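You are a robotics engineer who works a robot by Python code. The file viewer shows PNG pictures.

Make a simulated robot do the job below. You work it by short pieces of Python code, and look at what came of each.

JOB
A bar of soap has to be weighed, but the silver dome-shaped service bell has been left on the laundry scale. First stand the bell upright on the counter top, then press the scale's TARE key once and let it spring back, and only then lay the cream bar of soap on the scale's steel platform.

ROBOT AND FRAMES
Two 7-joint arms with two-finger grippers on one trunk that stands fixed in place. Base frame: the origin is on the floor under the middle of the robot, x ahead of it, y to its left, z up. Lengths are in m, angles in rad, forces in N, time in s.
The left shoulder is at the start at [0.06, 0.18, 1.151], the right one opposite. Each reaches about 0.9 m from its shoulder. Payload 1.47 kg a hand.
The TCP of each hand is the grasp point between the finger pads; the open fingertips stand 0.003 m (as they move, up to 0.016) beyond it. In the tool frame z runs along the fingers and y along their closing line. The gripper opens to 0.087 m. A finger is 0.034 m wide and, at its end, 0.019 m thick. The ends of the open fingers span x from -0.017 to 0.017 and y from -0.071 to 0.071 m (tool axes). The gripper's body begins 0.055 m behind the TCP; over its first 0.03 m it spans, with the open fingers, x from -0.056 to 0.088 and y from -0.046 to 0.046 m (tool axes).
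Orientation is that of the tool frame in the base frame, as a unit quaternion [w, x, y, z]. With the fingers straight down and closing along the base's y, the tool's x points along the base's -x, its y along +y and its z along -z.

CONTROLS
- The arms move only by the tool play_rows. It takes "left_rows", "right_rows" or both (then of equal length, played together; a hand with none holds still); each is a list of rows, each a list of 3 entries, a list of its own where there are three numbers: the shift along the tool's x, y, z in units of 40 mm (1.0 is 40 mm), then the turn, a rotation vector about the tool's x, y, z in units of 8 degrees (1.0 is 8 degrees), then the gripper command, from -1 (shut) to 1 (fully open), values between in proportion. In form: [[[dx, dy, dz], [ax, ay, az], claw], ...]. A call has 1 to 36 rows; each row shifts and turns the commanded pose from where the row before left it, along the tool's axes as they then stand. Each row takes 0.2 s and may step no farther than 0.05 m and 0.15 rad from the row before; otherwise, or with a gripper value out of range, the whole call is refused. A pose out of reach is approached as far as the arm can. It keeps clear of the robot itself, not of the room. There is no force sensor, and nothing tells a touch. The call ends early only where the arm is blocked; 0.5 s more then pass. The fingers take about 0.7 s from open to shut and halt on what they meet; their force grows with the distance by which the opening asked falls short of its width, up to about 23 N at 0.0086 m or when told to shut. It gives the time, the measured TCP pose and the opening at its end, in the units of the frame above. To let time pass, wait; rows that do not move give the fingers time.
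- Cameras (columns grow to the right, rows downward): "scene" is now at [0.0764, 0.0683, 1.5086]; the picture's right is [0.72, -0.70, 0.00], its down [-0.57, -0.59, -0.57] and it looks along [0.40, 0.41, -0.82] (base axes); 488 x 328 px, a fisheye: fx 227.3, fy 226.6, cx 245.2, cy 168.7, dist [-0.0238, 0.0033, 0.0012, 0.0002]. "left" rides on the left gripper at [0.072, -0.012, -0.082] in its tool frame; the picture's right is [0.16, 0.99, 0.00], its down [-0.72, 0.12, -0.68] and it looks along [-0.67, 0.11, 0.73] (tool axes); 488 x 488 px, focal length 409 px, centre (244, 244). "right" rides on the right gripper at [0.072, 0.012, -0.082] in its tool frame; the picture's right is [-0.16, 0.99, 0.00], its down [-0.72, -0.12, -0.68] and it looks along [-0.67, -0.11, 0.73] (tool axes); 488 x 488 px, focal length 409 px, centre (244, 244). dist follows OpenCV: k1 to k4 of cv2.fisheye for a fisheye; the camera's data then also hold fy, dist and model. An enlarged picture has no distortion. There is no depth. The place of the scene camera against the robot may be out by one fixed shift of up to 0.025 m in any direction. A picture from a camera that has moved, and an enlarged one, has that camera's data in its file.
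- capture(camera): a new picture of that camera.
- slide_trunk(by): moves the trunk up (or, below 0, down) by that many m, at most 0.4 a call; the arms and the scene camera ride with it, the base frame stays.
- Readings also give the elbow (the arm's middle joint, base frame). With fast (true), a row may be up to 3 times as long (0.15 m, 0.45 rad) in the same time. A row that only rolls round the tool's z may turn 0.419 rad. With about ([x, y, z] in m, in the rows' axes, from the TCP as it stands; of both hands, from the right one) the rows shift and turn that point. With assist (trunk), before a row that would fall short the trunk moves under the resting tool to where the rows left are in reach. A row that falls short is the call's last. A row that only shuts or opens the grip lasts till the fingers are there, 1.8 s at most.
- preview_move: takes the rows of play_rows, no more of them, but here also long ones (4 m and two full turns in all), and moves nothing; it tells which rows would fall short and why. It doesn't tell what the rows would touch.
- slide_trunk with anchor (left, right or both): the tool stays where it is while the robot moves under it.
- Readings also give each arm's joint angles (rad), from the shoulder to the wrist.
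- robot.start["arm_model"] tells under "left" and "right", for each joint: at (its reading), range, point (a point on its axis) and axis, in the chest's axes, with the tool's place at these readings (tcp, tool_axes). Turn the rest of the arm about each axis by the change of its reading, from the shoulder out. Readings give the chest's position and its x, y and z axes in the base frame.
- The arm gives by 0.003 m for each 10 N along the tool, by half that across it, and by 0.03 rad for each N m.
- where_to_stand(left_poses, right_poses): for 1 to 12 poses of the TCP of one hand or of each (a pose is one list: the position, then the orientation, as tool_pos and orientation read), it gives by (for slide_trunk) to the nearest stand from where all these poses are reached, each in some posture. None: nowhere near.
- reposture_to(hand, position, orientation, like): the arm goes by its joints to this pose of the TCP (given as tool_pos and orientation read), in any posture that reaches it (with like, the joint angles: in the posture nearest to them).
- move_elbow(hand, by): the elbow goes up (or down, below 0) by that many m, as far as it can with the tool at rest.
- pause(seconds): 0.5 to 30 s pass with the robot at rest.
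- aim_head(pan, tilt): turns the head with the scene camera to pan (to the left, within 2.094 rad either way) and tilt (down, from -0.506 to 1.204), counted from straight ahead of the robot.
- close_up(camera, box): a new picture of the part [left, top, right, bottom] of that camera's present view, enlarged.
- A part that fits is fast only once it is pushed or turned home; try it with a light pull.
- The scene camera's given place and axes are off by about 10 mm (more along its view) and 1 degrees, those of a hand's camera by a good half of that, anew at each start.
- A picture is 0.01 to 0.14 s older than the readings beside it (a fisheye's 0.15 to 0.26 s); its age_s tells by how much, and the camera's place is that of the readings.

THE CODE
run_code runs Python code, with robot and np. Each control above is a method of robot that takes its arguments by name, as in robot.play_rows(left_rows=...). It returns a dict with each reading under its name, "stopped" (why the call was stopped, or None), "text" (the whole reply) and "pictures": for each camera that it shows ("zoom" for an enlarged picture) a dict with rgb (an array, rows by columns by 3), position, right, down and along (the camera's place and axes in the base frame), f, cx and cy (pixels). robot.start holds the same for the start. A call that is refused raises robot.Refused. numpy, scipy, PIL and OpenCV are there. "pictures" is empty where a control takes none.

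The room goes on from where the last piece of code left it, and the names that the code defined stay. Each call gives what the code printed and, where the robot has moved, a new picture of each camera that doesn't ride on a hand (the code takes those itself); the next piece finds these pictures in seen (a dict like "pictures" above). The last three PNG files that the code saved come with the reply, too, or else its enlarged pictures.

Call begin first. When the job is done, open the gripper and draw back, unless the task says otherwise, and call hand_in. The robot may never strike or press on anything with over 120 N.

Request:
begin()

```text
The code runs in /workdir/runs/start0.
clock: 0.0
left_tool_pos: [0.3878, 0.4941, 1.3717]
left_orientation: [0.0, 0.0, 1.0, 0.0]
left_opening: 0.087
left_joint angles: [0.403, 0.035, -0.035, 1.243, -0.318, 1.702, -0.506]
left_elbow: [0.1087, 0.3244, 1.4868]
right_tool_pos: [0.3881, 0.0621, 1.3727]
right_orientation: [0.0, 0.0, 1.0, 0.0]
right_opening: 0.0867
right_joint angles: [-0.829, 0.34, 0.021, 1.412, -0.236, 1.655, 0.86]
right_elbow: [0.1655, -0.1832, 1.4994]
trunk travel left (down, up): [-0.15, 0.08]
chest position: [0.0291, -0.0002, 1.1509]
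chest axes: [[1.0, 0.0002, 0.0], [-0.0002, 1.0, 0.0], [0.0, 0.0, 1.0]]
head pan, tilt: [0.799, 0.958]
at 0 s; pictures: scene
```

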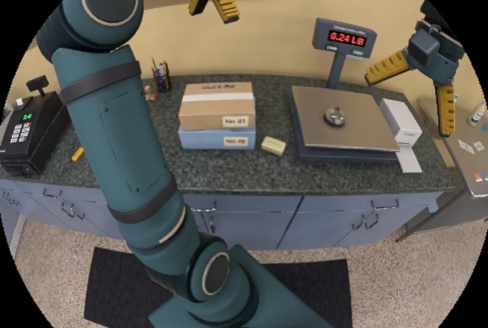

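```python
import numpy as np, json
from PIL import Image
def show(d):
    for k,v in d.items():
        if k=='pictures':
            for c,p in v.items():
                print(c,{a:(b if a!='rgb' else b.shape) for a,b in p.items()})
        elif k!='text': print(k,v)
show(robot.start)
r=robot.close_up(camera='scene',box=[250,0,450,180]); show(r)
Image.fromarray(r['pictures']['zoom']['rgb']).save('z1.png')
for c in ['left','right']:
    r=robot.capture(camera=c); show(r)
    Image.fromarray(r['pictures'][c]['rgb']).save(c+'.png')
```

```text
stopped None
clock 0.0
left_tool_pos [0.3878, 0.4941, 1.3717]
left_orientation [0.0, 0.0, 1.0, 0.0]
left_opening 0.087
left_joint angles [0.403, 0.035, -0.035, 1.243, -0.318, 1.702, -0.506]
left_elbow [0.1087, 0.3244, 1.4868]
right_tool_pos [0.3881, 0.0621, 1.3727]
right_orientation [0.0, 0.0, 1.0, 0.0]
right_opening 0.0867
right_joint angles [-0.829, 0.34, 0.021, 1.412, -0.236, 1.655, 0.86]
right_elbow [0.1655, -0.1832, 1.4994]
trunk travel left (down, up) [-0.15, 0.08]
chest position [0.0291, -0.0002, 1.1509]
chest axes [[1.0, 0.0002, 0.0], [-0.0002, 1.0, 0.0], [0.0, 0.0, 1.0]]
head pan, tilt [0.799, 0.958]
scene {'position': array([0.0764, 0.0683, 1.5086]), 'right': array([ 0.7168, -0.6972,  0.    ]), 'down': array([-0.5705, -0.5865, -0.575 ]), 'along': array([ 0.4009,  0.4122, -0.8182]), 'f': 227.3, 'cx': 245.2, 'cy': 168.7, 'fy': 226.6, 'dist': array([-0.0238,  0.0033,  0.0012,  0.0002]), 'model': 'fisheye', 'age_s': 0.204, 'rgb': (328, 488, 3)}
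right {'position': array([0.3163, 0.0733, 1.4543]), 'right': array([0.157 , 0.9876, 0.0019]), 'down': array([ 0.724 , -0.1165,  0.6798]), 'along': array([ 0.6717, -0.1054, -0.7334]), 'f': 408.9, 'cx': 244.0, 'cy': 244.0, 'age_s': 0.111, 'rgb': (488, 488, 3)}
left {'position': array([0.3148, 0.4812, 1.4526]), 'right': array([-1.583e-01,  9.874e-01, -2.000e-04]), 'down': array([0.7257, 0.1166, 0.6781]), 'along': array([ 0.6696,  0.1072, -0.7349]), 'f': 408.9, 'cx': 244.0, 'cy': 244.0, 'age_s': 0.104, 'rgb': (488, 488, 3)}
arm_model {'left': {'at': [0.40369, 0.03526, -0.03508, 1.24337, -0.3173, 1.70239, -0.50597], 'range': [[-2.25147, 2.25147], [-1.46608, 2.05949], [-2.56563, 2.56563], [0.03491, 2.56563], [-2.86234, 2.86234], [-2.00713, 2.00713], [-3.00197, 3.00197]], 'point': [[0.03, 0.1229, -0.1556], [0.03, 0.1797, 0.0], [0.0335, 0.2185, 0.102], [0.0758, 0.3237, 0.3333], [0.1592, 0.3833, 0.3827], [0.3573, 0.4931, 0.4127], [0.3573, 0.4931, 0.3427]], 'axis': [[0.0, 0.3429, 0.9394], [-0.3928, 0.8639, -0.3153], [-0.0324, -0.3557, -0.9341], [-0.4247, 0.8508, -0.3093], [-0.8671, -0.4805, -0.1312], [-0.4847, 0.8747, 0.0], [0.0, 0.0, 1.0]], 'slides': [False, False, False, False, False, False, False], 'tcp': [0.3573, 0.4931, 0.2203], 'tool_axes': [[-1.0, -0.0001, 0.0], [-0.0001, 1.0, 0.0], [0.0, 0.0, -1.0]]}, 'right': {'at': [-0.82921, 0.34051, 0.02042, 1.41162, -0.23597, 1.65492, 0.8608], 'range': [[-2.25147, 2.25147], [-1.46608, 2.05949], [-2.56563, 2.56563], [0.03491, 2.56563], [-2.86234, 2.86234], [-2.00713, 2.00713], [-3.00197, 3.00197]], 'point': [[0.03, -0.1229, -0.1556], [0.03, -0.1797, 0.0], [0.0546, -0.1897, 0.1059], [0.1354, -0.1838, 0.3504], [0.2099, -0.1106, 0.3958], [0.3583, 0.0621, 0.415], [0.3583, 0.0621, 0.345]], 'axis': [[0.0, 0.3429, -0.9394], [-0.7374, 0.6345,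 0.2316], [0.2256, -0.0918, 0.9699], [-0.7503, 0.6187, 0.2331], [0.6494, 0.7558, 0.084], [-0.7585, 0.6517, 0.0002], [-0.0001, 0.0001, -1.0]], 'slides': [False, False, False, False, False, False, False], 'tcp': [0.3583, 0.0621, 0.2226], 'tool_axes': [[-1.0, -0.0003, 0.0001], [-0.0003, 1.0, 0.0001], [-0.0001, 0.0001, -1.0]]}}
stopped None
0.97 times; it has an f, cx and cy of its own 
zoom {'position': array([0.0764, 0.0683, 1.5086]), 'right': array([ 0.7168, -0.6972,  0.    ]), 'down': array([-0.5705, -0.5865, -0.575 ]), 'along': array([ 0.4009,  0.4122, -0.8182]), 'f': 220.1, 'cx': 15.7, 'cy': 471.9, 'age_s': 0.204, 'rgb': (488, 488, 3)}
stopped None
taken 
left {'position': array([0.3148, 0.4812, 1.4526]), 'right': array([-1.583e-01,  9.874e-01, -2.000e-04]), 'down': array([0.7257, 0.1166, 0.6781]), 'along': array([ 0.6696,  0.1072, -0.7349]), 'f': 408.9, 'cx': 244.0, 'cy': 244.0, 'age_s': 0.104, 'rgb': (488, 488, 3)}
stopped None
taken 
right {'position': array([0.3163, 0.0733, 1.4543]), 'right': array([0.157 , 0.9876, 0.0019]), 'down': array([ 0.724 , -0.1165,  0.6798]), 'along': array([ 0.6717, -0.1054, -0.7334]), 'f': 408.9, 'cx': 244.0, 'cy': 244.0, 'age_s': 0.111, 'rgb': (488, 488, 3)}
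at 0 s; pictures: z1.png, left.png, right.png
```

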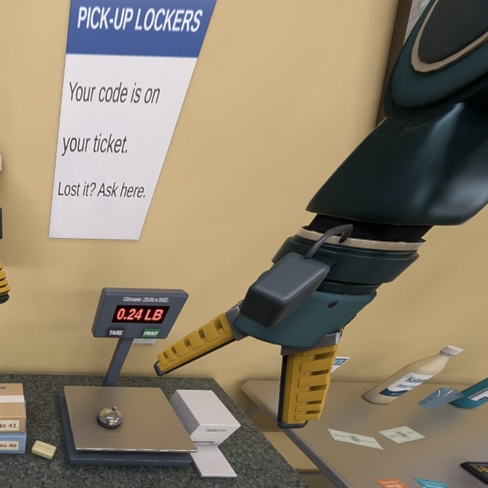

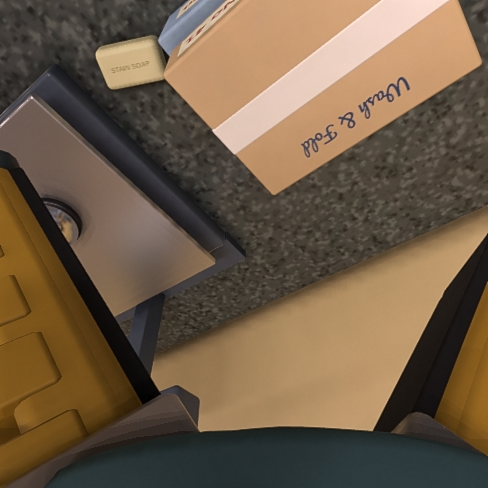

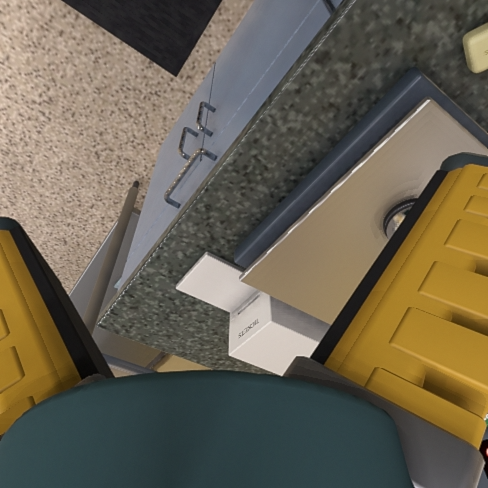

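```python
import cv2
from scipy.spatial.transform import Rotation as Rot
def ray(p,u,v):
    if p.get('model')=='fisheye':
        K=np.array([[p['f'],0,p['cx']],[0,p['fy'],p['cy']],[0,0,1.]])
        xy=cv2.fisheye.undistortPoints(np.array([[[u,v]]],float),K,np.array(p['dist'],float))[0,0]
    else:
        xy=np.array([(u-p['cx'])/p['f'],(v-p['cy'])/p.get('fy',p['f'])])
    d=np.array(p['right'])*xy[0]+np.array(p['down'])*xy[1]+np.array(p['along'])
    return np.array(p['position'],float),d/np.linalg.norm(d)
def onz(p,u,v,z):
    o,d=ray(p,u,v); return o+d*(z-o[2])/d[2]
def tri(*obs):
    A=np.zeros((3,3));b=np.zeros(3);R=[]
    for p,u,v in obs:
        o,d=ray(p,u,v);M=np.eye(3)-np.outer(d,d);A+=M;b+=M@o;R.append((o,M))
    x=np.linalg.solve(A,b)
    return x,[round(float(np.linalg.norm(M@(x-o))),4) for o,M in R]
def proj(p,X):
    X=np.array(X,float)-p['position'];c=np.array([X@p['right'],X@p['down'],X@p['along']])
    if p.get('model')=='fisheye':
        K=np.array([[p['f'],0,p['cx']],[0,p['fy'],p['cy']],[0,0,1.]])
        return cv2.fisheye.distortPoints(np.array([[c[:2]/c[2]]]),K,np.array(p['dist'],float))[0,0]
    return np.array([p['cx']+p['f']*c[0]/c[2],p['cy']+p.get('fy',p['f'])*c[1]/c[2]])
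def save(p,name,s=1,rot=False):
    im=Image.fromarray(p['rgb'])
    if s!=1: im=im.resize((int(im.width*s),int(im.height*s)),Image.LANCZOS)
    im.save(name)
P0=robot.start['pictures']
np.set_printoptions(precision=4,suppress=True)
print('soap',tri((P0['left'],130,63),(P0['scene'],273,144)))
print('plat near left',tri((P0['left'],31,96),(P0['right'],429,98),(P0['scene'],304,144)))
print('plat near right',tri((P0['right'],241,278),(P0['scene'],399,149)))
print('plat far left',tri((P0['left'],215,261),(P0['scene'],292,87)))
print('base near left',tri((P0['left'],53,65),(P0['right'],415,68)))
save(P0['scene'],'s.png',2.5)
z=robot.close_up(camera='scene',box=[300,5,390,95])['pictures']['zoom'];save(z,'z1.png');Z1=z
z=robot.close_up(camera='scene',box=[250,80,370,180])['pictures']['zoom'];save(z,'z2.png');Z2=z
```

```text
soap (array([0.5112, 0.371 , 0.9219]), [0.005, 0.005])
plat near left (array([0.5491, 0.267 , 0.9759]), [0.0047, 0.0075, 0.0117])
plat near right (array([ 0.8676, -0.0118,  0.9396]), [0.0081, 0.0081])
plat far left (array([0.7961, 0.5119, 0.9645]), [0.0071, 0.0071])
base near left (array([0.5433, 0.2653, 0.9034]), [0.0016, 0.0016])
at 0 s; pictures: s.png, z1.png, z2.png
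```

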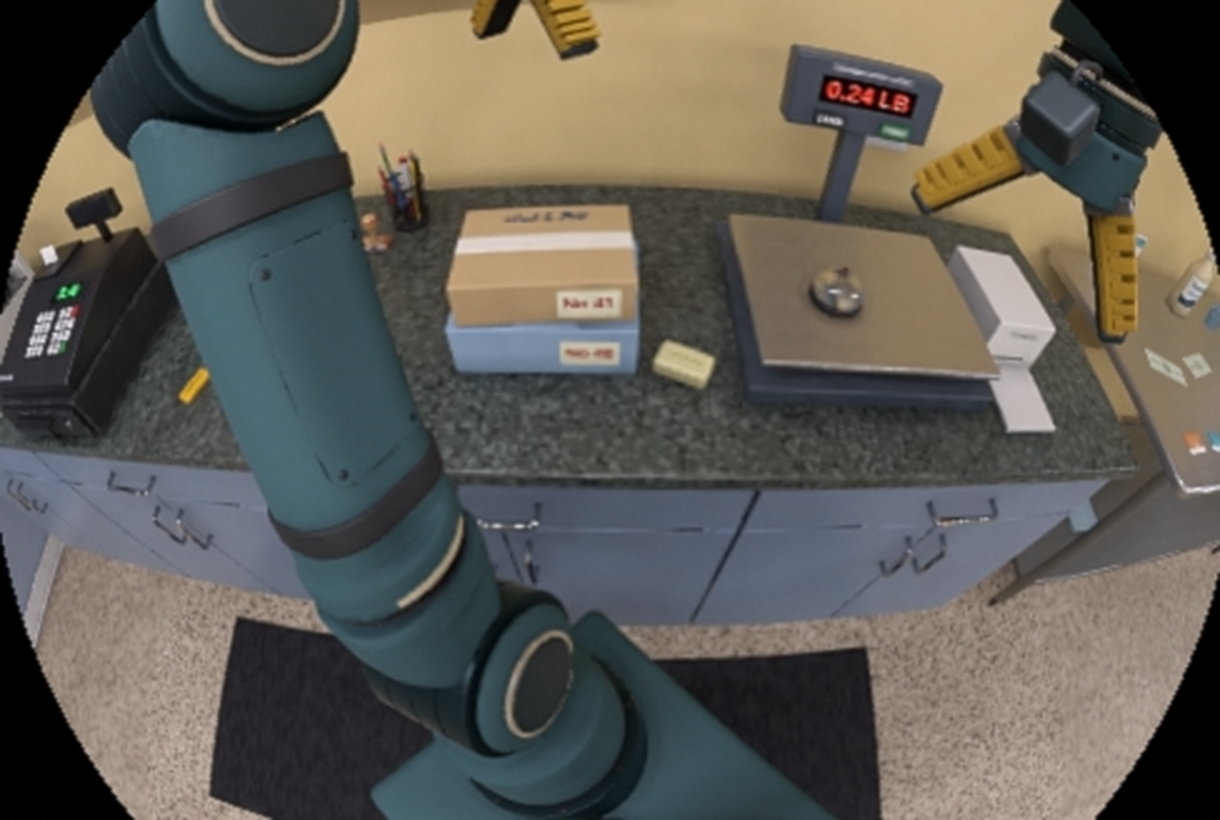

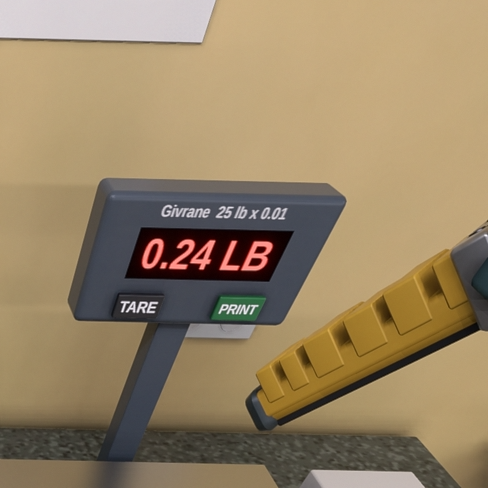

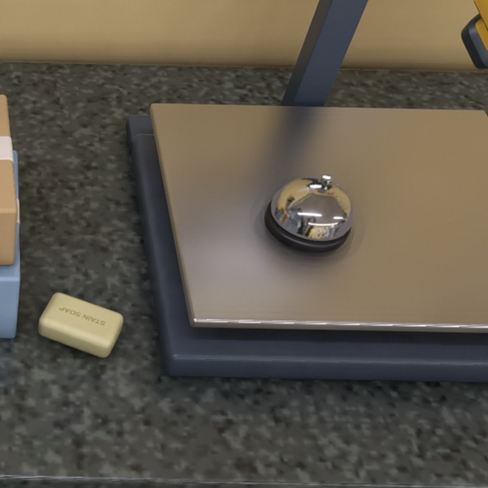

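```python
print('bell',onz(Z2,309,222,0.965), onz(P0['left'],52,222,0.965), onz(P0['right'],412,222,0.965))
print('bell w',np.linalg.norm(onz(Z2,265,215,0.965)-onz(Z2,353,225,0.965)))
for n,(u,v) in dict(nl=(191,322),fl=(150,104),fr=(486,110)).items(): print(n,onz(Z2,u,v,0.96))
for (u,v) in [(0,478),(488,487),(0,64),(488,70)]: print('edge',onz(Z2,u,v,0.90))
for (u,v) in [(180,190),(250,192),(350,192),(450,188)]: print('edge',onz(P0['scene'],u,v,0.90))
print('post',onz(Z2,305,105,0.96))
o,d=ray(Z1,138,306);print(o,d)
for s in (0.8,0.9,1.0,1.1): print(o+d*s)
def q2R(q): return Rot.from_quat([q[1],q[2],q[3],q[0]]).as_matrix()
def R2q(R):
    q=Rot.from_matrix(R).as_quat(); return [float(q[3]),float(q[0]),float(q[1]),float(q[2])]
ST=dict(robot.start)
def upd(r):
    for k,v in r.items():
        if k not in('pictures','text'): ST[k]=v
    return r
def pose(h): return np.array(ST[h+'_tool_pos'],float),q2R(ST[h+'_orientation'])
GR={'left':1.0,'right':1.0}
def mkrows(p0,R0,p1,R1,g,step=0.04,astep=0.12,n=None):
    rv=Rot.from_matrix(R0.T@R1).as_rotvec()
    if n is None: n=max(1,int(np.ceil(max(np.linalg.norm(p1-p0)/step,np.linalg.norm(rv)/astep))))
    rows=[];R=R0.copy();dp=(p1-p0)/n;dr=rv/n
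    for i in range(n):
        rows.append([[float(x) for x in R.T@dp/0.04],[float(x) for x in dr/np.radians(8)],float(g)])
        R=R@Rot.from_rotvec(dr).as_matrix()
    return rows
def stat(h):
    p,R=pose(h);print(h,'p',p,'z',R[:,2],'y',R[:,1],'open',ST[h+'_opening'],'elbow',ST[h+'_elbow'],'q',ST[h+'_joint angles'],'t',ST['clock'])
def go(h,p1,R1=None,g=None,step=0.04,astep=0.12,quiet=False,**kw):
    p0,R0=pose(h)
    if R1 is None:R1=R0
    if g is not None:GR[h]=g
    rows=mkrows(p0,R0,np.array(p1,float),R1,GR[h],step,astep)
    for i in range(0,len(rows),36):
        r=upd(robot.play_rows(**{h+'_rows':rows[i:i+36]},**kw))
        if r['stopped']: print('STOPPED',r['stopped'],r['text']);break
    if not quiet: stat(h)
    return r
def prev(h,*wps):
    p0,R0=pose(h);rows=[]
    for p1,R1 in wps:
        p1=np.array(p1,float);rows+=mkrows(p0,R0,p1,R1,GR[h],n=1);p0,R0=p1,R1
    r=robot.preview_move(**{h+'_rows':rows});print(r['text']);return r
def Rt(yaw,tilt=0,roll=0):
    # fingers down; yaw: heading of -tool x; tilt: fingers lean toward the heading (deg)
    R0=np.diag([-1.,1,-1])
    return Rot.from_euler('z',yaw,degrees=True).as_matrix()@Rot.from_euler('y',-tilt,degrees=True).as_matrix()@R0@Rot.from_euler('z',roll,degrees=True).as_matrix()
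print(Rt(45,30))
def cap(h,name=None,s=1):
    p=robot.capture(camera=h)['pictures'][h]
    if name: save(p,name,s)
    return p
def zoom(h,box,name=None,s=1):
    p=robot.close_up(camera=h,box=[int(b) for b in box])['pictures']['zoom']
    if name: save(p,name,s)
    return p
```

```text
bell [0.7462 0.2703 0.965 ] [0.7604 0.2519 0.965 ] [0.7598 0.2684 0.965 ]
bell w 0.08958317199624852
nl [0.5509 0.2743 0.96  ]
fl [0.7971 0.5207 0.96  ]
fr [1.0769 0.2316 0.96  ]
edge [0.3263 0.3041 0.9   ]
edge [ 0.6359 -0.01    0.9   ]
edge [0.7988 0.7782 0.9   ]
edge [1.2793 0.29   0.9   ]
edge [0.1689 0.4596 0.9   ]
edge [0.3241 0.3019 0.9   ]
edge [0.5569 0.0661 0.9   ]
edge [ 0.9446 -0.3239  0.9   ]
post [0.9298 0.3888 0.96  ]
[0.0764 0.0683 1.5086] [ 0.8581  0.3687 -0.3572]
[0.7629 0.3633 1.2228]
[0.8487 0.4002 1.1871]
[0.9345 0.437  1.1514]
[1.0204 0.4739 1.1157]
[[-0.6124 -0.7071  0.3536]
 [-0.6124  0.7071  0.3536]
 [-0.5     0.     -0.866 ]]
at 0 s; pictures: none, as the robot has not moved
```

```python
go('left',[0.56,0.30,1.20],Rt(0,0))
A=cap('left','a.png',2)
```

```text
left p [0.5588 0.2957 1.1978] z [-0.002  0.002 -1.   ] y [0.    1.    0.002] open 0.087 elbow [0.2282, 0.31, 1.4483] q [0.133, 0.375, 0.106, 1.489, -0.407, 1.293, 0.082] t 2.1
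at 2 s; pictures: scene, a.png
```

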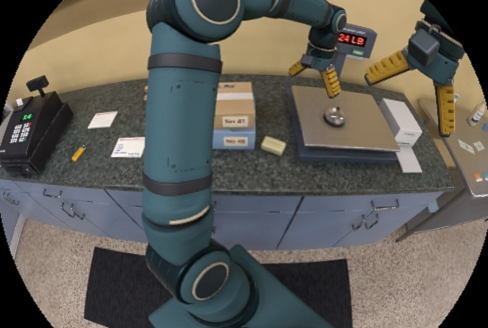

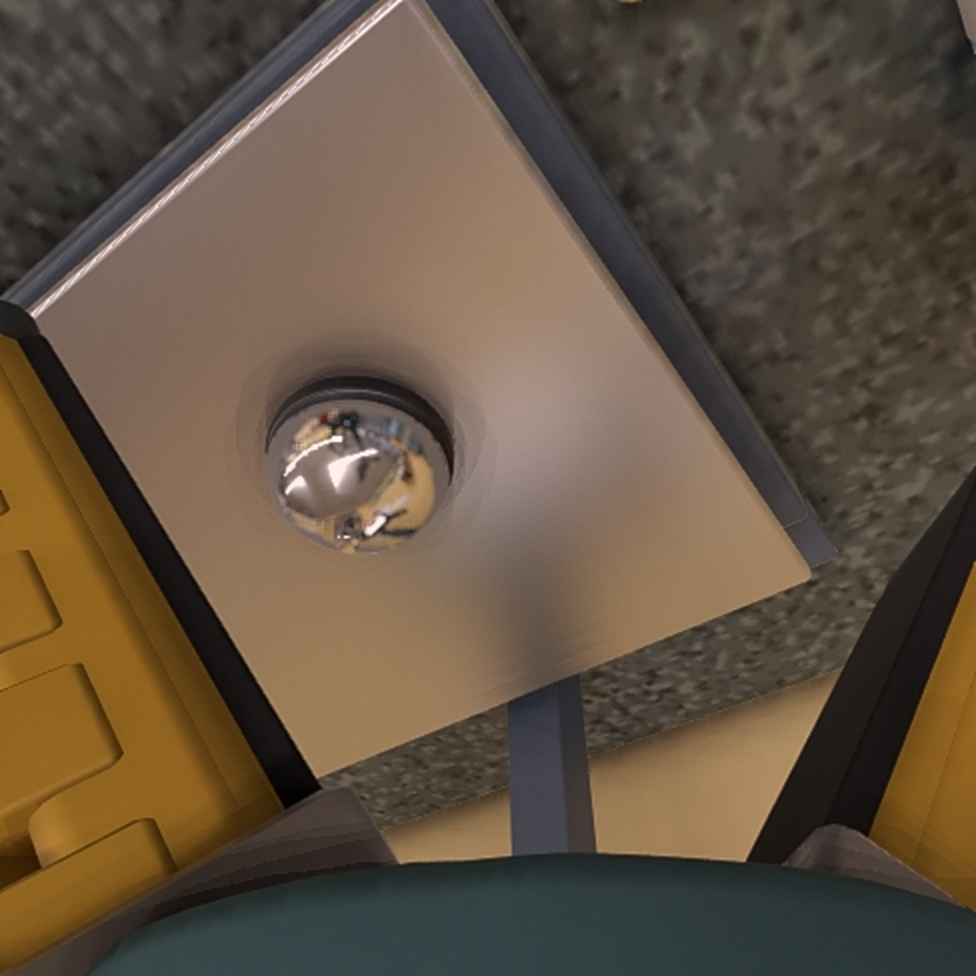

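```python
Az=zoom('left',[120,170,240,290],'az.png',2)
r=upd(robot.pause(seconds=0.5));stat('left')
go('left',[0.63,0.22,1.12],Rt(30,20))
B=cap('left','b.png',2)
```

```text
left p [0.558  0.2973 1.1978] z [ 0.  0. -1.] y [0. 1. 0.] open 0.087 elbow [0.2242, 0.3078, 1.4487] q [0.134, 0.372, 0.106, 1.491, -0.405, 1.29, 0.08] t 2.6
left p [0.6321 0.2197 1.1209] z [ 0.2923  0.1726 -0.9406] y [-0.5024  0.8646  0.0025] open 0.087 elbow [0.2724, 0.2554, 1.4409] q [-0.143, 0.524, -0.077, 1.625, -0.693, 0.831, 0.988] t 4.2
at 4 s; pictures: scene, az.png, b.png
```

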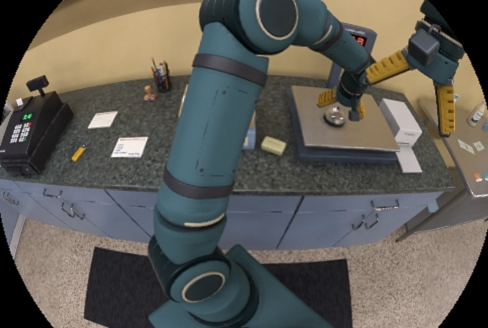

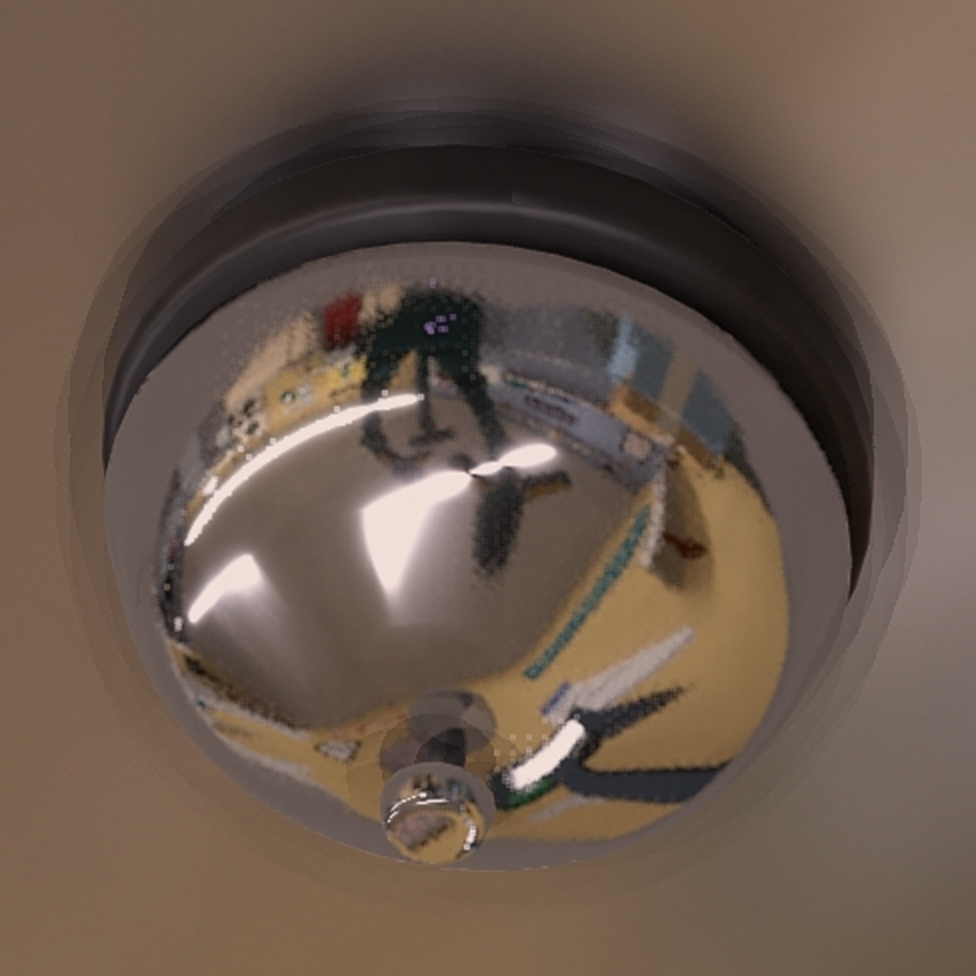

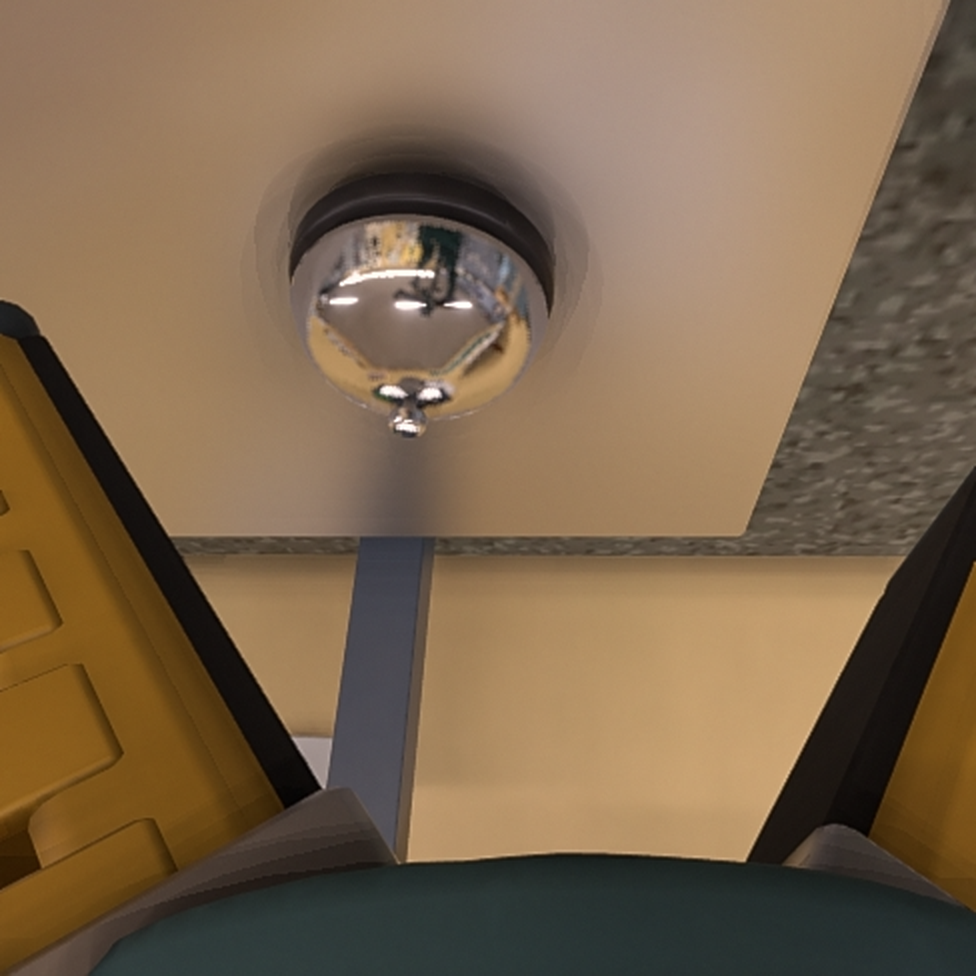

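```python
Bz=zoom('left',[130,75,290,235],'bz.png',2)
print('knob',tri((Az,432/2,828/2),(B,407/2,428/2)), tri((Az,432/2,828/2),(B,407/2,428/2),(Z2,327,179)))
print('far left',tri((A,811/2,578/2),(B,746/2,536/2),(P0['left'],216,261)))
print('near left',tri((A,405/2,-2/2),(P0['left'],31,96),(P0['right'],429,98)))
go('left',[0.66,0.36,1.10],Rt(-30,10))
C=cap('left','c.png',2)
```

```text
knob (array([0.735 , 0.2667, 1.0495]), [0.0021, 0.0021]) (array([0.7349, 0.267 , 1.042 ]), [0.0077, 0.0047, 0.0117])
far left (array([0.7861, 0.5098, 0.9885]), [0.0047, 0.0015, 0.0033])
near left (array([0.555 , 0.2642, 0.9732]), [0.0043, 0.0028, 0.0019])
left p [0.6588 0.3629 1.0995] z [ 0.1543 -0.0934 -0.9836] y [ 0.5044  0.8635 -0.0028] open 0.087 elbow [0.2989, 0.3574, 1.3631] q [0.405, 0.682, 0.286, 1.204, -0.447, 1.103, -0.586] t 6.5
at 6 s; pictures: scene, bz.png, c.png
```

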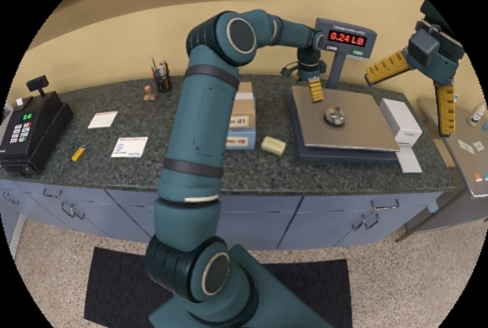

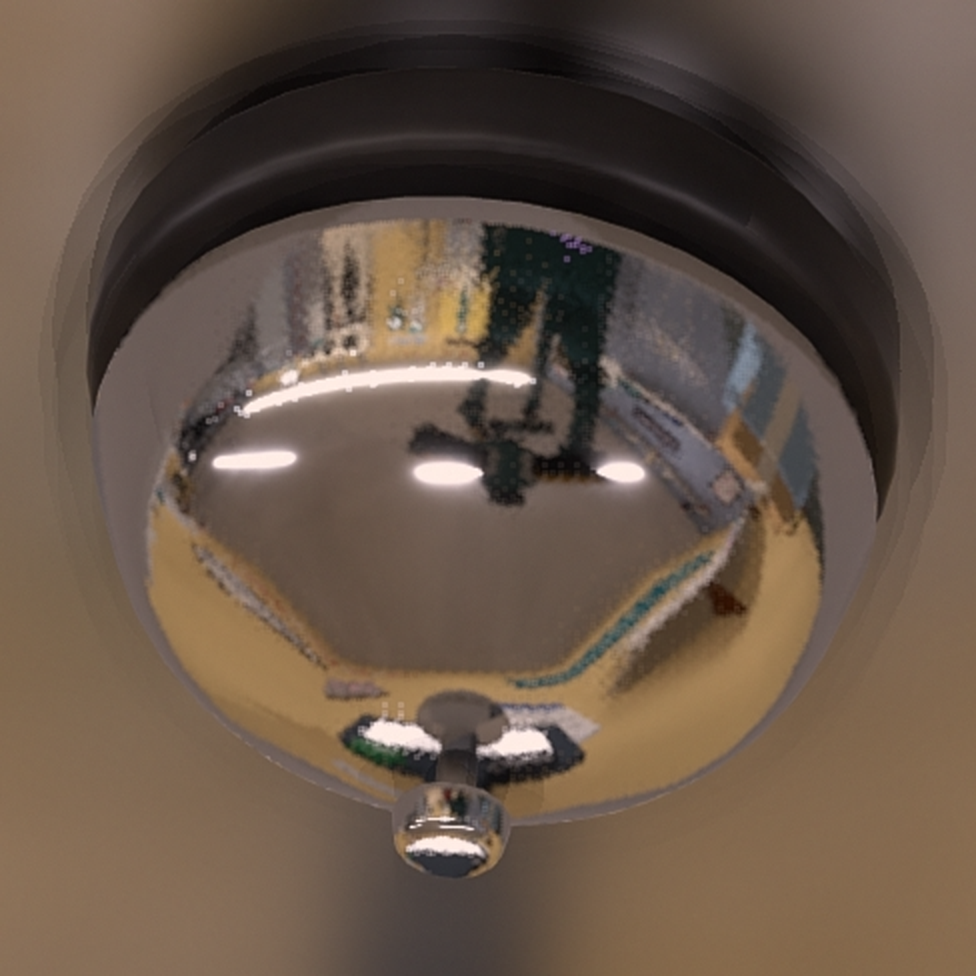

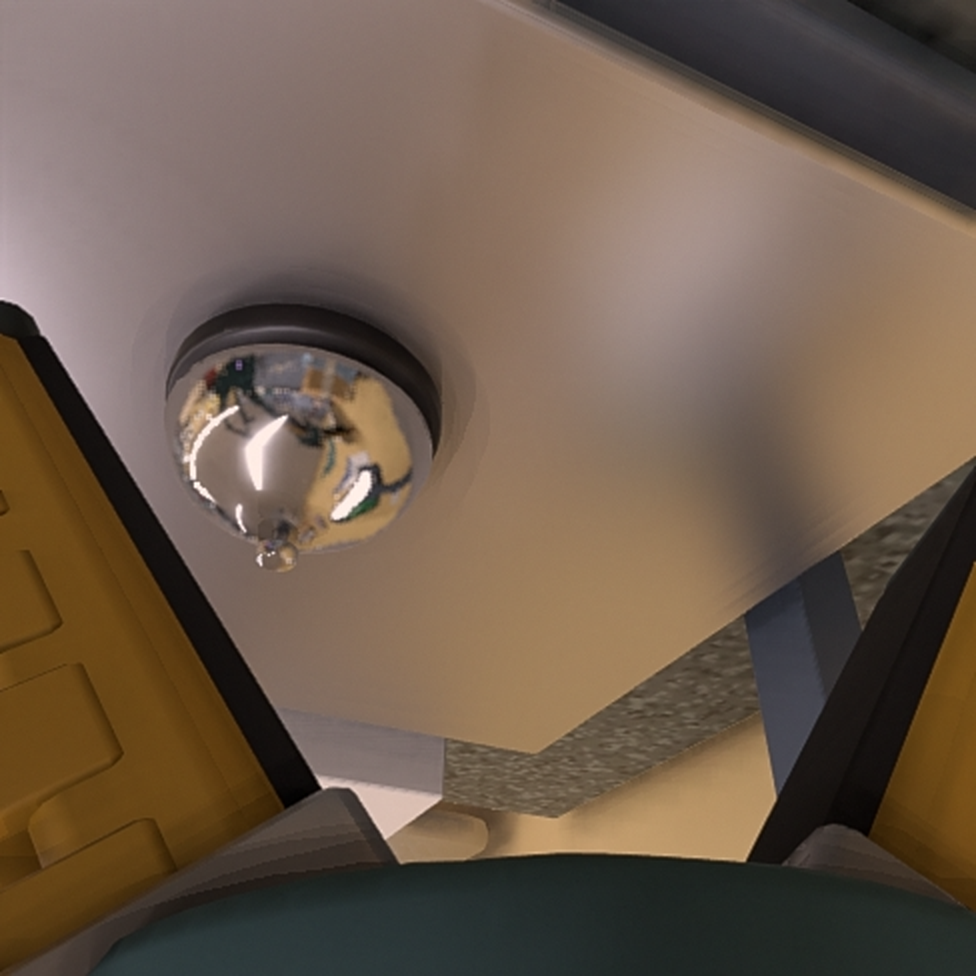

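```python
Cz=zoom('left',[70,140,230,300],'cz.png',2)
print('knob',tri((Az,434/2,822/2),(Bz,449/2,845/2),(C,276/2,556/2)))
from scipy.optimize import least_squares
# bottom rim of base: silhouette points (2x images)
rimA=[(107,400),(125,335),(200,235),(300,175),(400,148),(480,145),(600,168),(700,218),(790,300),(850,400),(872,500)]
rimB=[(92,290),(115,215),(200,135),(300,90),(400,70),(480,67),(600,85),(700,120),(800,190),(870,270),(898,350)]
rimC=[(168,380),(185,342),(230,312),(280,303),(340,312),(400,345),(432,385),(441,415)]
def res(x):
    out=[]
    for p,rim in((Az,rimA[1:-1]),(Bz,rimB[1:-1]),(C,rimC[1:-1])):
        for u,v in rim:
            X=onz(p,u/2,v/2,x[2]);out.append(np.hypot(X[0]-x[0],X[1]-x[1])-x[3])
    return out
s=least_squares(res,[0.74,0.26,0.98,0.04]);print(s.x,np.std(s.fun))
domA=[(125,420),(200,320),(300,262),(440,240),(600,268),(700,320),(800,420),(845,520)]
domB=[(105,370),(200,270),(300,220),(450,196),(600,218),(700,258),(800,340),(860,430)]
domC=[(175,388),(215,355),(280,343),(340,355),(400,392),(425,425)]
def res2(x):
    out=[]
    for p,rim in((Az,domA),(Bz,domB),(C,domC)):
        for u,v in rim:
            X=onz(p,u/2,v/2,x[2]);out.append(np.hypot(X[0]-x[0],X[1]-x[1])-x[3])
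    return out
s=least_squares(res2,[0.74,0.26,0.99,0.04]);print(s.x,np.std(s.fun))
```

```text
knob (array([0.737 , 0.2675, 1.0479]), [0.0018, 0.0023, 0.001])
[0.7375 0.2656 0.9877 0.041 ] 0.002055122188581875
[0.7368 0.2663 1.0029 0.039 ] 0.0018999503999993016
at 6 s; pictures: cz.png
```

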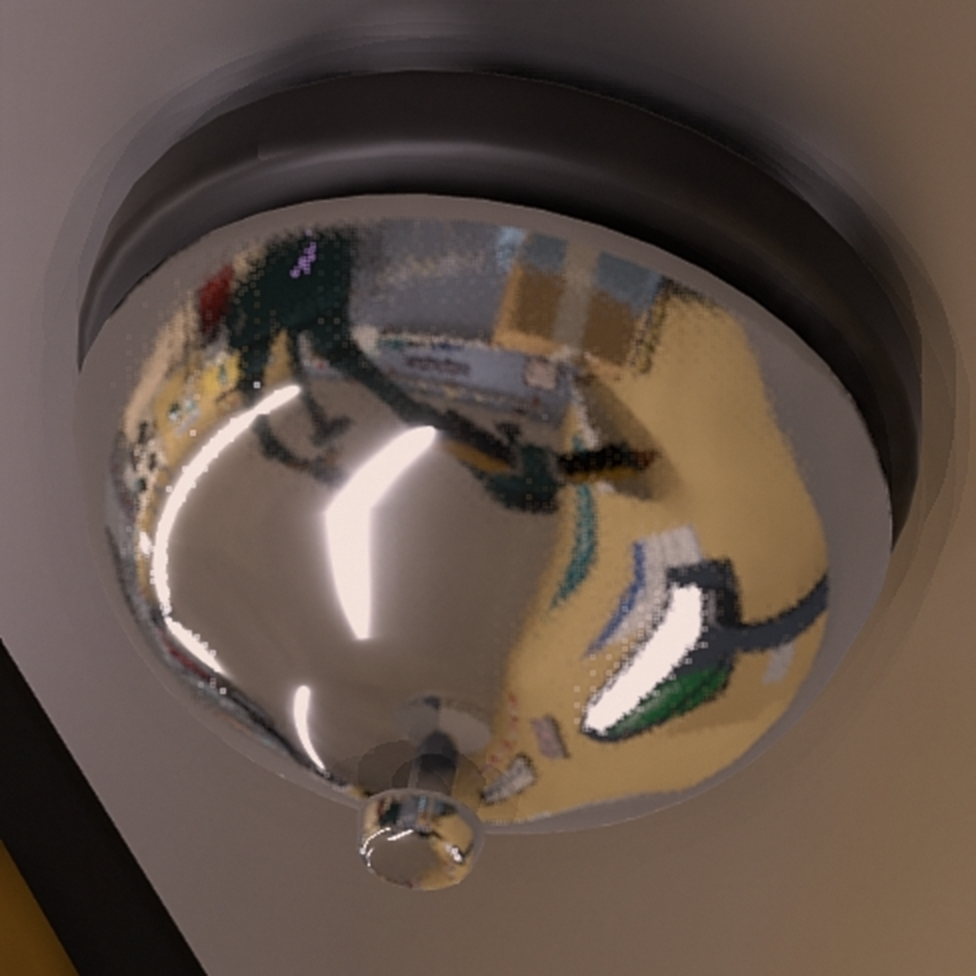

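```python
r=upd(robot.aim_head(pan=0.0,tilt=0.4))
S=r['pictures']['scene'] if 'scene' in r['pictures'] else cap('scene')
print(proj(S,ST['right_tool_pos']), S['position'])
u,v=proj(S,ST['right_tool_pos'])
G1=zoom('scene',[u-75,v-100,u+75,v+50],'g1.png',2)
```

```text
[201.0938 231.3949] [ 0.1396 -0.      1.5733]
at 8 s; pictures: scene, g1.png
```

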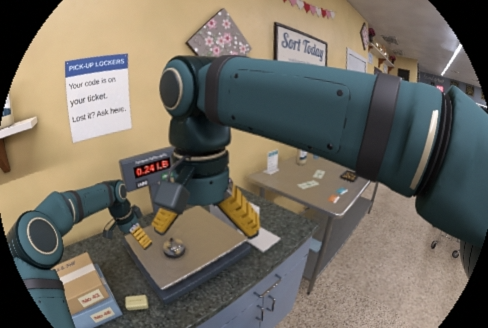

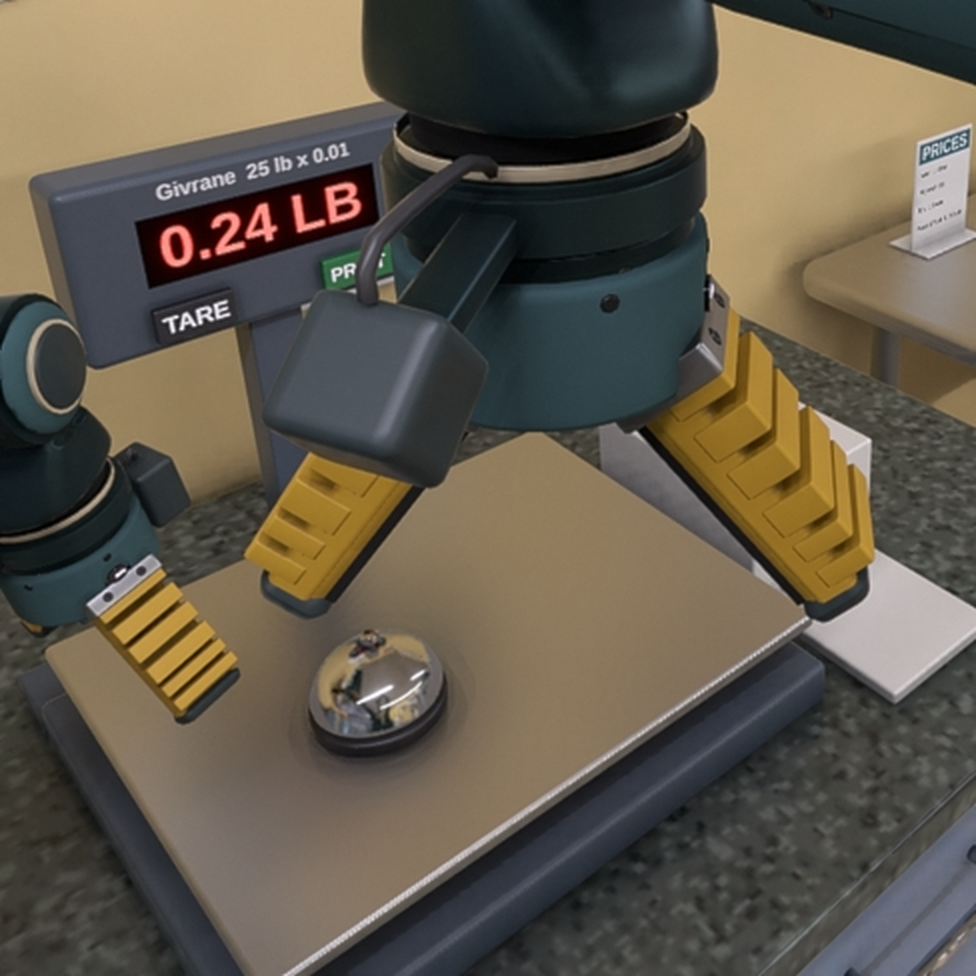

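```python
go('right',[0.36,-0.02,1.33],Rt(0,45))
p,R=pose('right')
u,v=proj(S,p-0.03*R[:,2]);print(u,v)
GS=[]
for i,g in enumerate([1.0,0.7,-1]):
    r=upd(robot.play_rows(right_rows=[[[0,0,0],[0,0,0],g]]*3));GR['right']=g
    z=zoom('scene',[u-65,v-65,u+65,v+65],f'g{i}.png',2);GS.append((z,pose('right'),ST['right_opening']));print(ST['right_opening'])
```

```text
right p [ 0.3591 -0.0181  1.3306] z [ 0.7093  0.0018 -0.7049] y [-0.0008  1.      0.0018] open 0.0867 elbow [0.0537, -0.3088, 1.492] q [-0.929, -0.126, 0.075, 2.185, -0.956, 1.079, 1.335] t 9.8
259.4604749414977 268.4268702195583
Traceback (most recent call last):
  File "code9", line 8, in <module>
    z=zoom('scene',[u-65,v-65,u+65,v+65],f'g{i}.png',2);GS.append((z,pose('right'),ST['right_opening']));print(ST['right_opening'])
  File "code3", line 55, in zoom
    p=robot.close_up(camera=h,box=[int(b) for b in box])['pictures']['zoom']
      ~~~~~~~~~~~~~~^^^^^^^^^^^^^^^^^^^^^^^^^^^^^^^^^^^^
Refused: 333 is not a number from 0 to 328
at 10 s; pictures: scene
```

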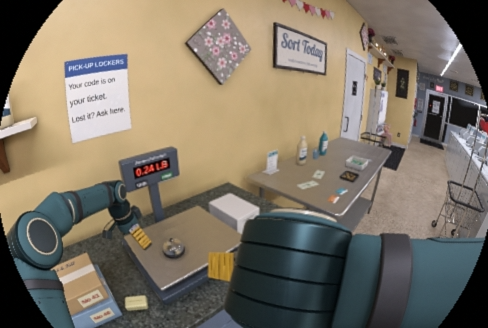

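```python
go('right',[0.36,-0.02,1.40],Rt(0,-15))
p,R=pose('right')
u,v=proj(S,p-0.03*R[:,2]);print(u,v)
GS=[]
for i,g in enumerate([1.0,0.7,-1]):
    r=upd(robot.play_rows(right_rows=[[[0,0,0],[0,0,0],g]]*3));GR['right']=g
    robot.pause(seconds=0.5)
    z=zoom('scene',[u-70,v-70,u+70,v+70],f'g{i}.png',2);GS.append((z,pose('right'),ST['right_opening']));print(ST['right_opening'])
```

```text
right p [ 0.3609 -0.0204  1.4   ] z [-0.2618  0.0037 -0.9651] y [-0.0015  1.      0.0042] open 0.0867 elbow [0.1495, -0.2212, 1.5016] q [-0.754, 0.239, -0.066, 1.414, -0.075, 1.913, 0.721] t 12.6
262.4446570809015 205.74073758057634
0.0867
0.0749
0.0
at 17 s; pictures: scene, g0.png, g1.png, g2.png
```

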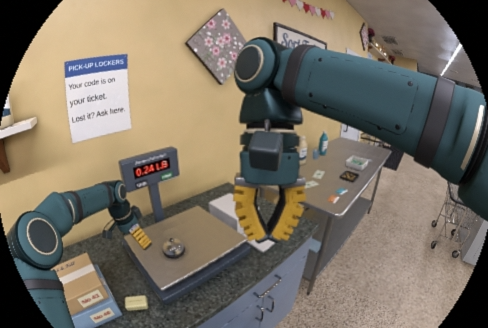

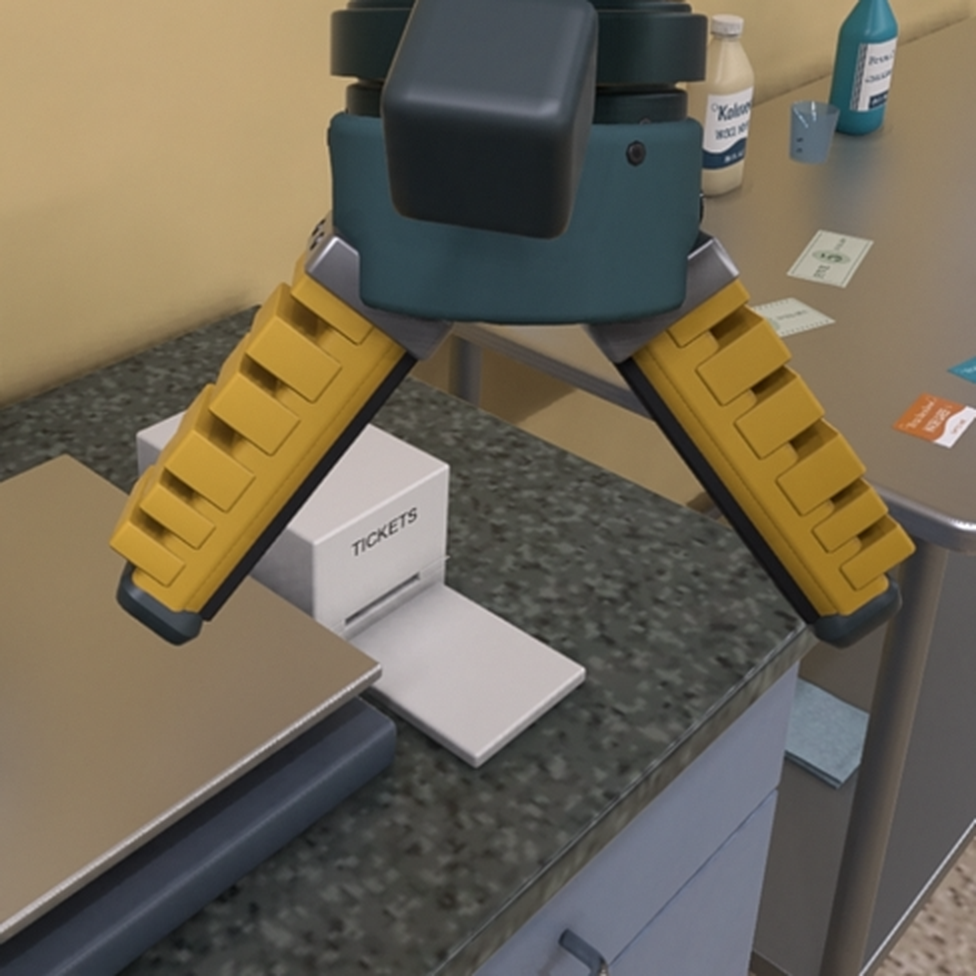

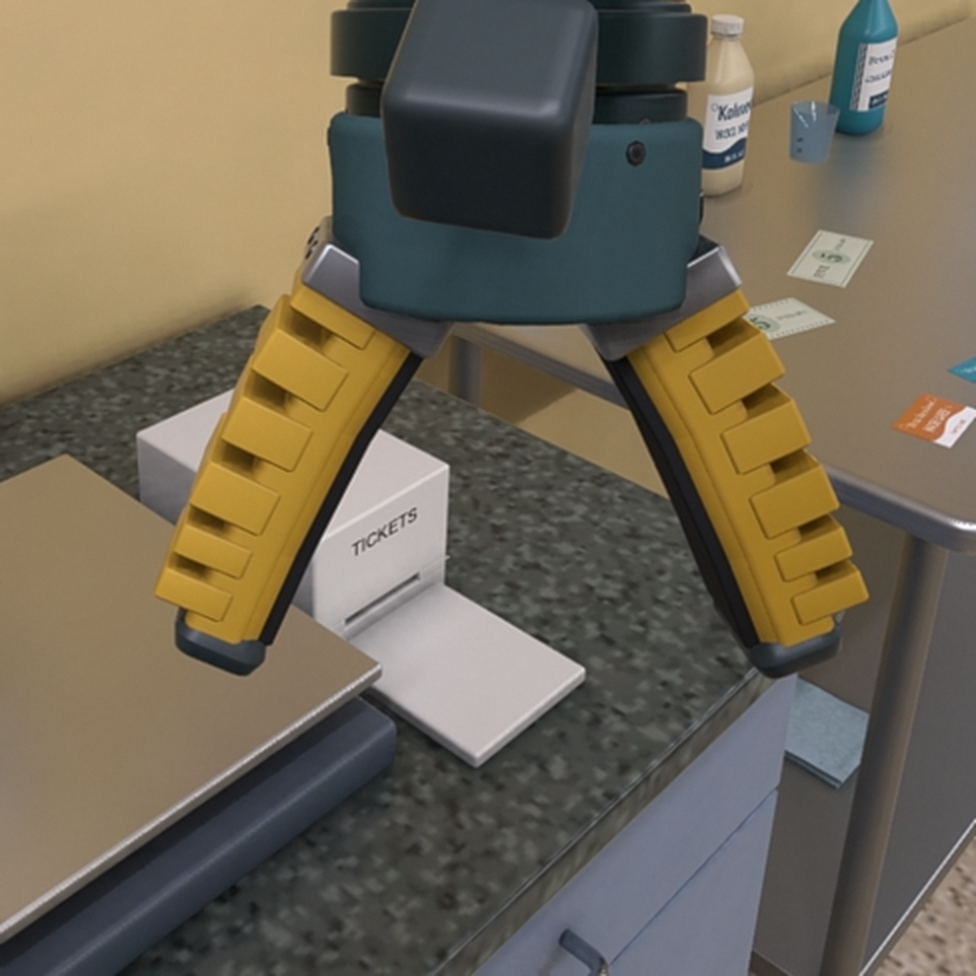

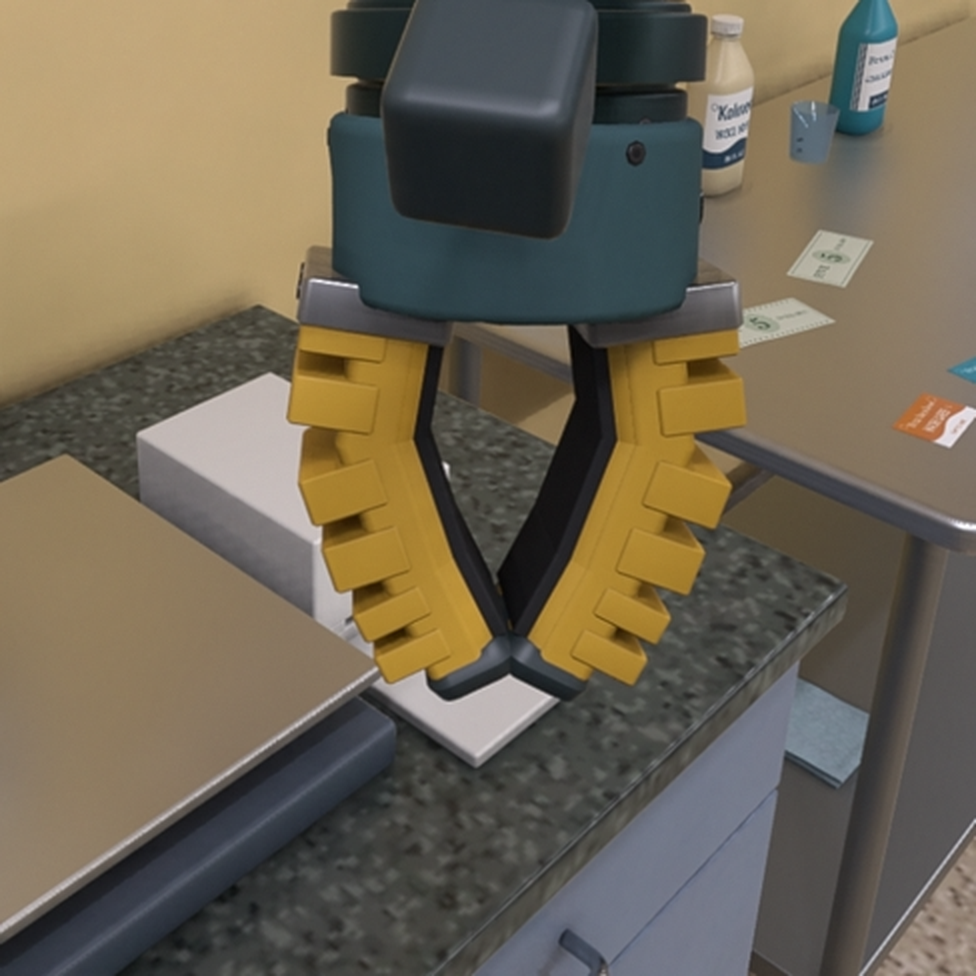

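```python
go('right',[0.36,-0.22,1.33],Rt(0,0),g=1)
upd(robot.aim_head(pan=0.6,tilt=0.9))
VIEWS=[]
def view(p,R,name=None):
    go('left',p,R,quiet=True)
    upd(robot.pause(seconds=0.5))
    r=robot.capture(camera='left');upd(r)
    pic=r['pictures']['left'];VIEWS.append((pic,pose('left')));stat('left')
    if name: save(pic,name,2)
    return pic
go('left',[0.55,0.33,1.20],Rt(0,0),quiet=True)
V1=view([0.42,0.33,1.14],Rt(0,-15),'v1.png')
V2=view([0.42,0.28,1.10],Rt(50,-10),'v2.png')
V3=view([0.46,0.28,1.12],Rt(90,-15),'v3.png')
```

```text
right p [ 0.3596 -0.2214  1.3309] z [-0.002  0.    -1.   ] y [0. 1. 0.] open 0.0873 elbow [0.0383, -0.3245, 1.4871] q [-0.553, -0.175, -0.223, 1.857, -0.368, 1.578, 0.354] t 19.0
left p [0.4173 0.3305 1.1421] z [-0.2558  0.002  -0.9667] y [0.0003 1.     0.002 ] open 0.087 elbow [0.1625, 0.3239, 1.4714] q [0.29, 0.187, 0.108, 1.899, -0.422, 1.293, 0.031] t 23.7
left p [0.4203 0.2794 1.0977] z [-0.1156 -0.1334 -0.9843] y [-0.7686  0.6397  0.0036] open 0.087 elbow [0.1619, 0.318, 1.4742] q [0.218, 0.182, 0.038, 2.061, -0.284, 0.993, 0.885] t 26.2
left p [0.4604 0.2794 1.1198] z [-0.0018 -0.254  -0.9672] y [-1.     0.003  0.001] open 0.087 elbow [0.1656, 0.3222, 1.4691] q [0.251, 0.197, 0.044, 1.953, -0.12, 0.977, 1.428] t 28.3
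at 28 s; pictures: scene, v1.png, v2.png, v3.png
```

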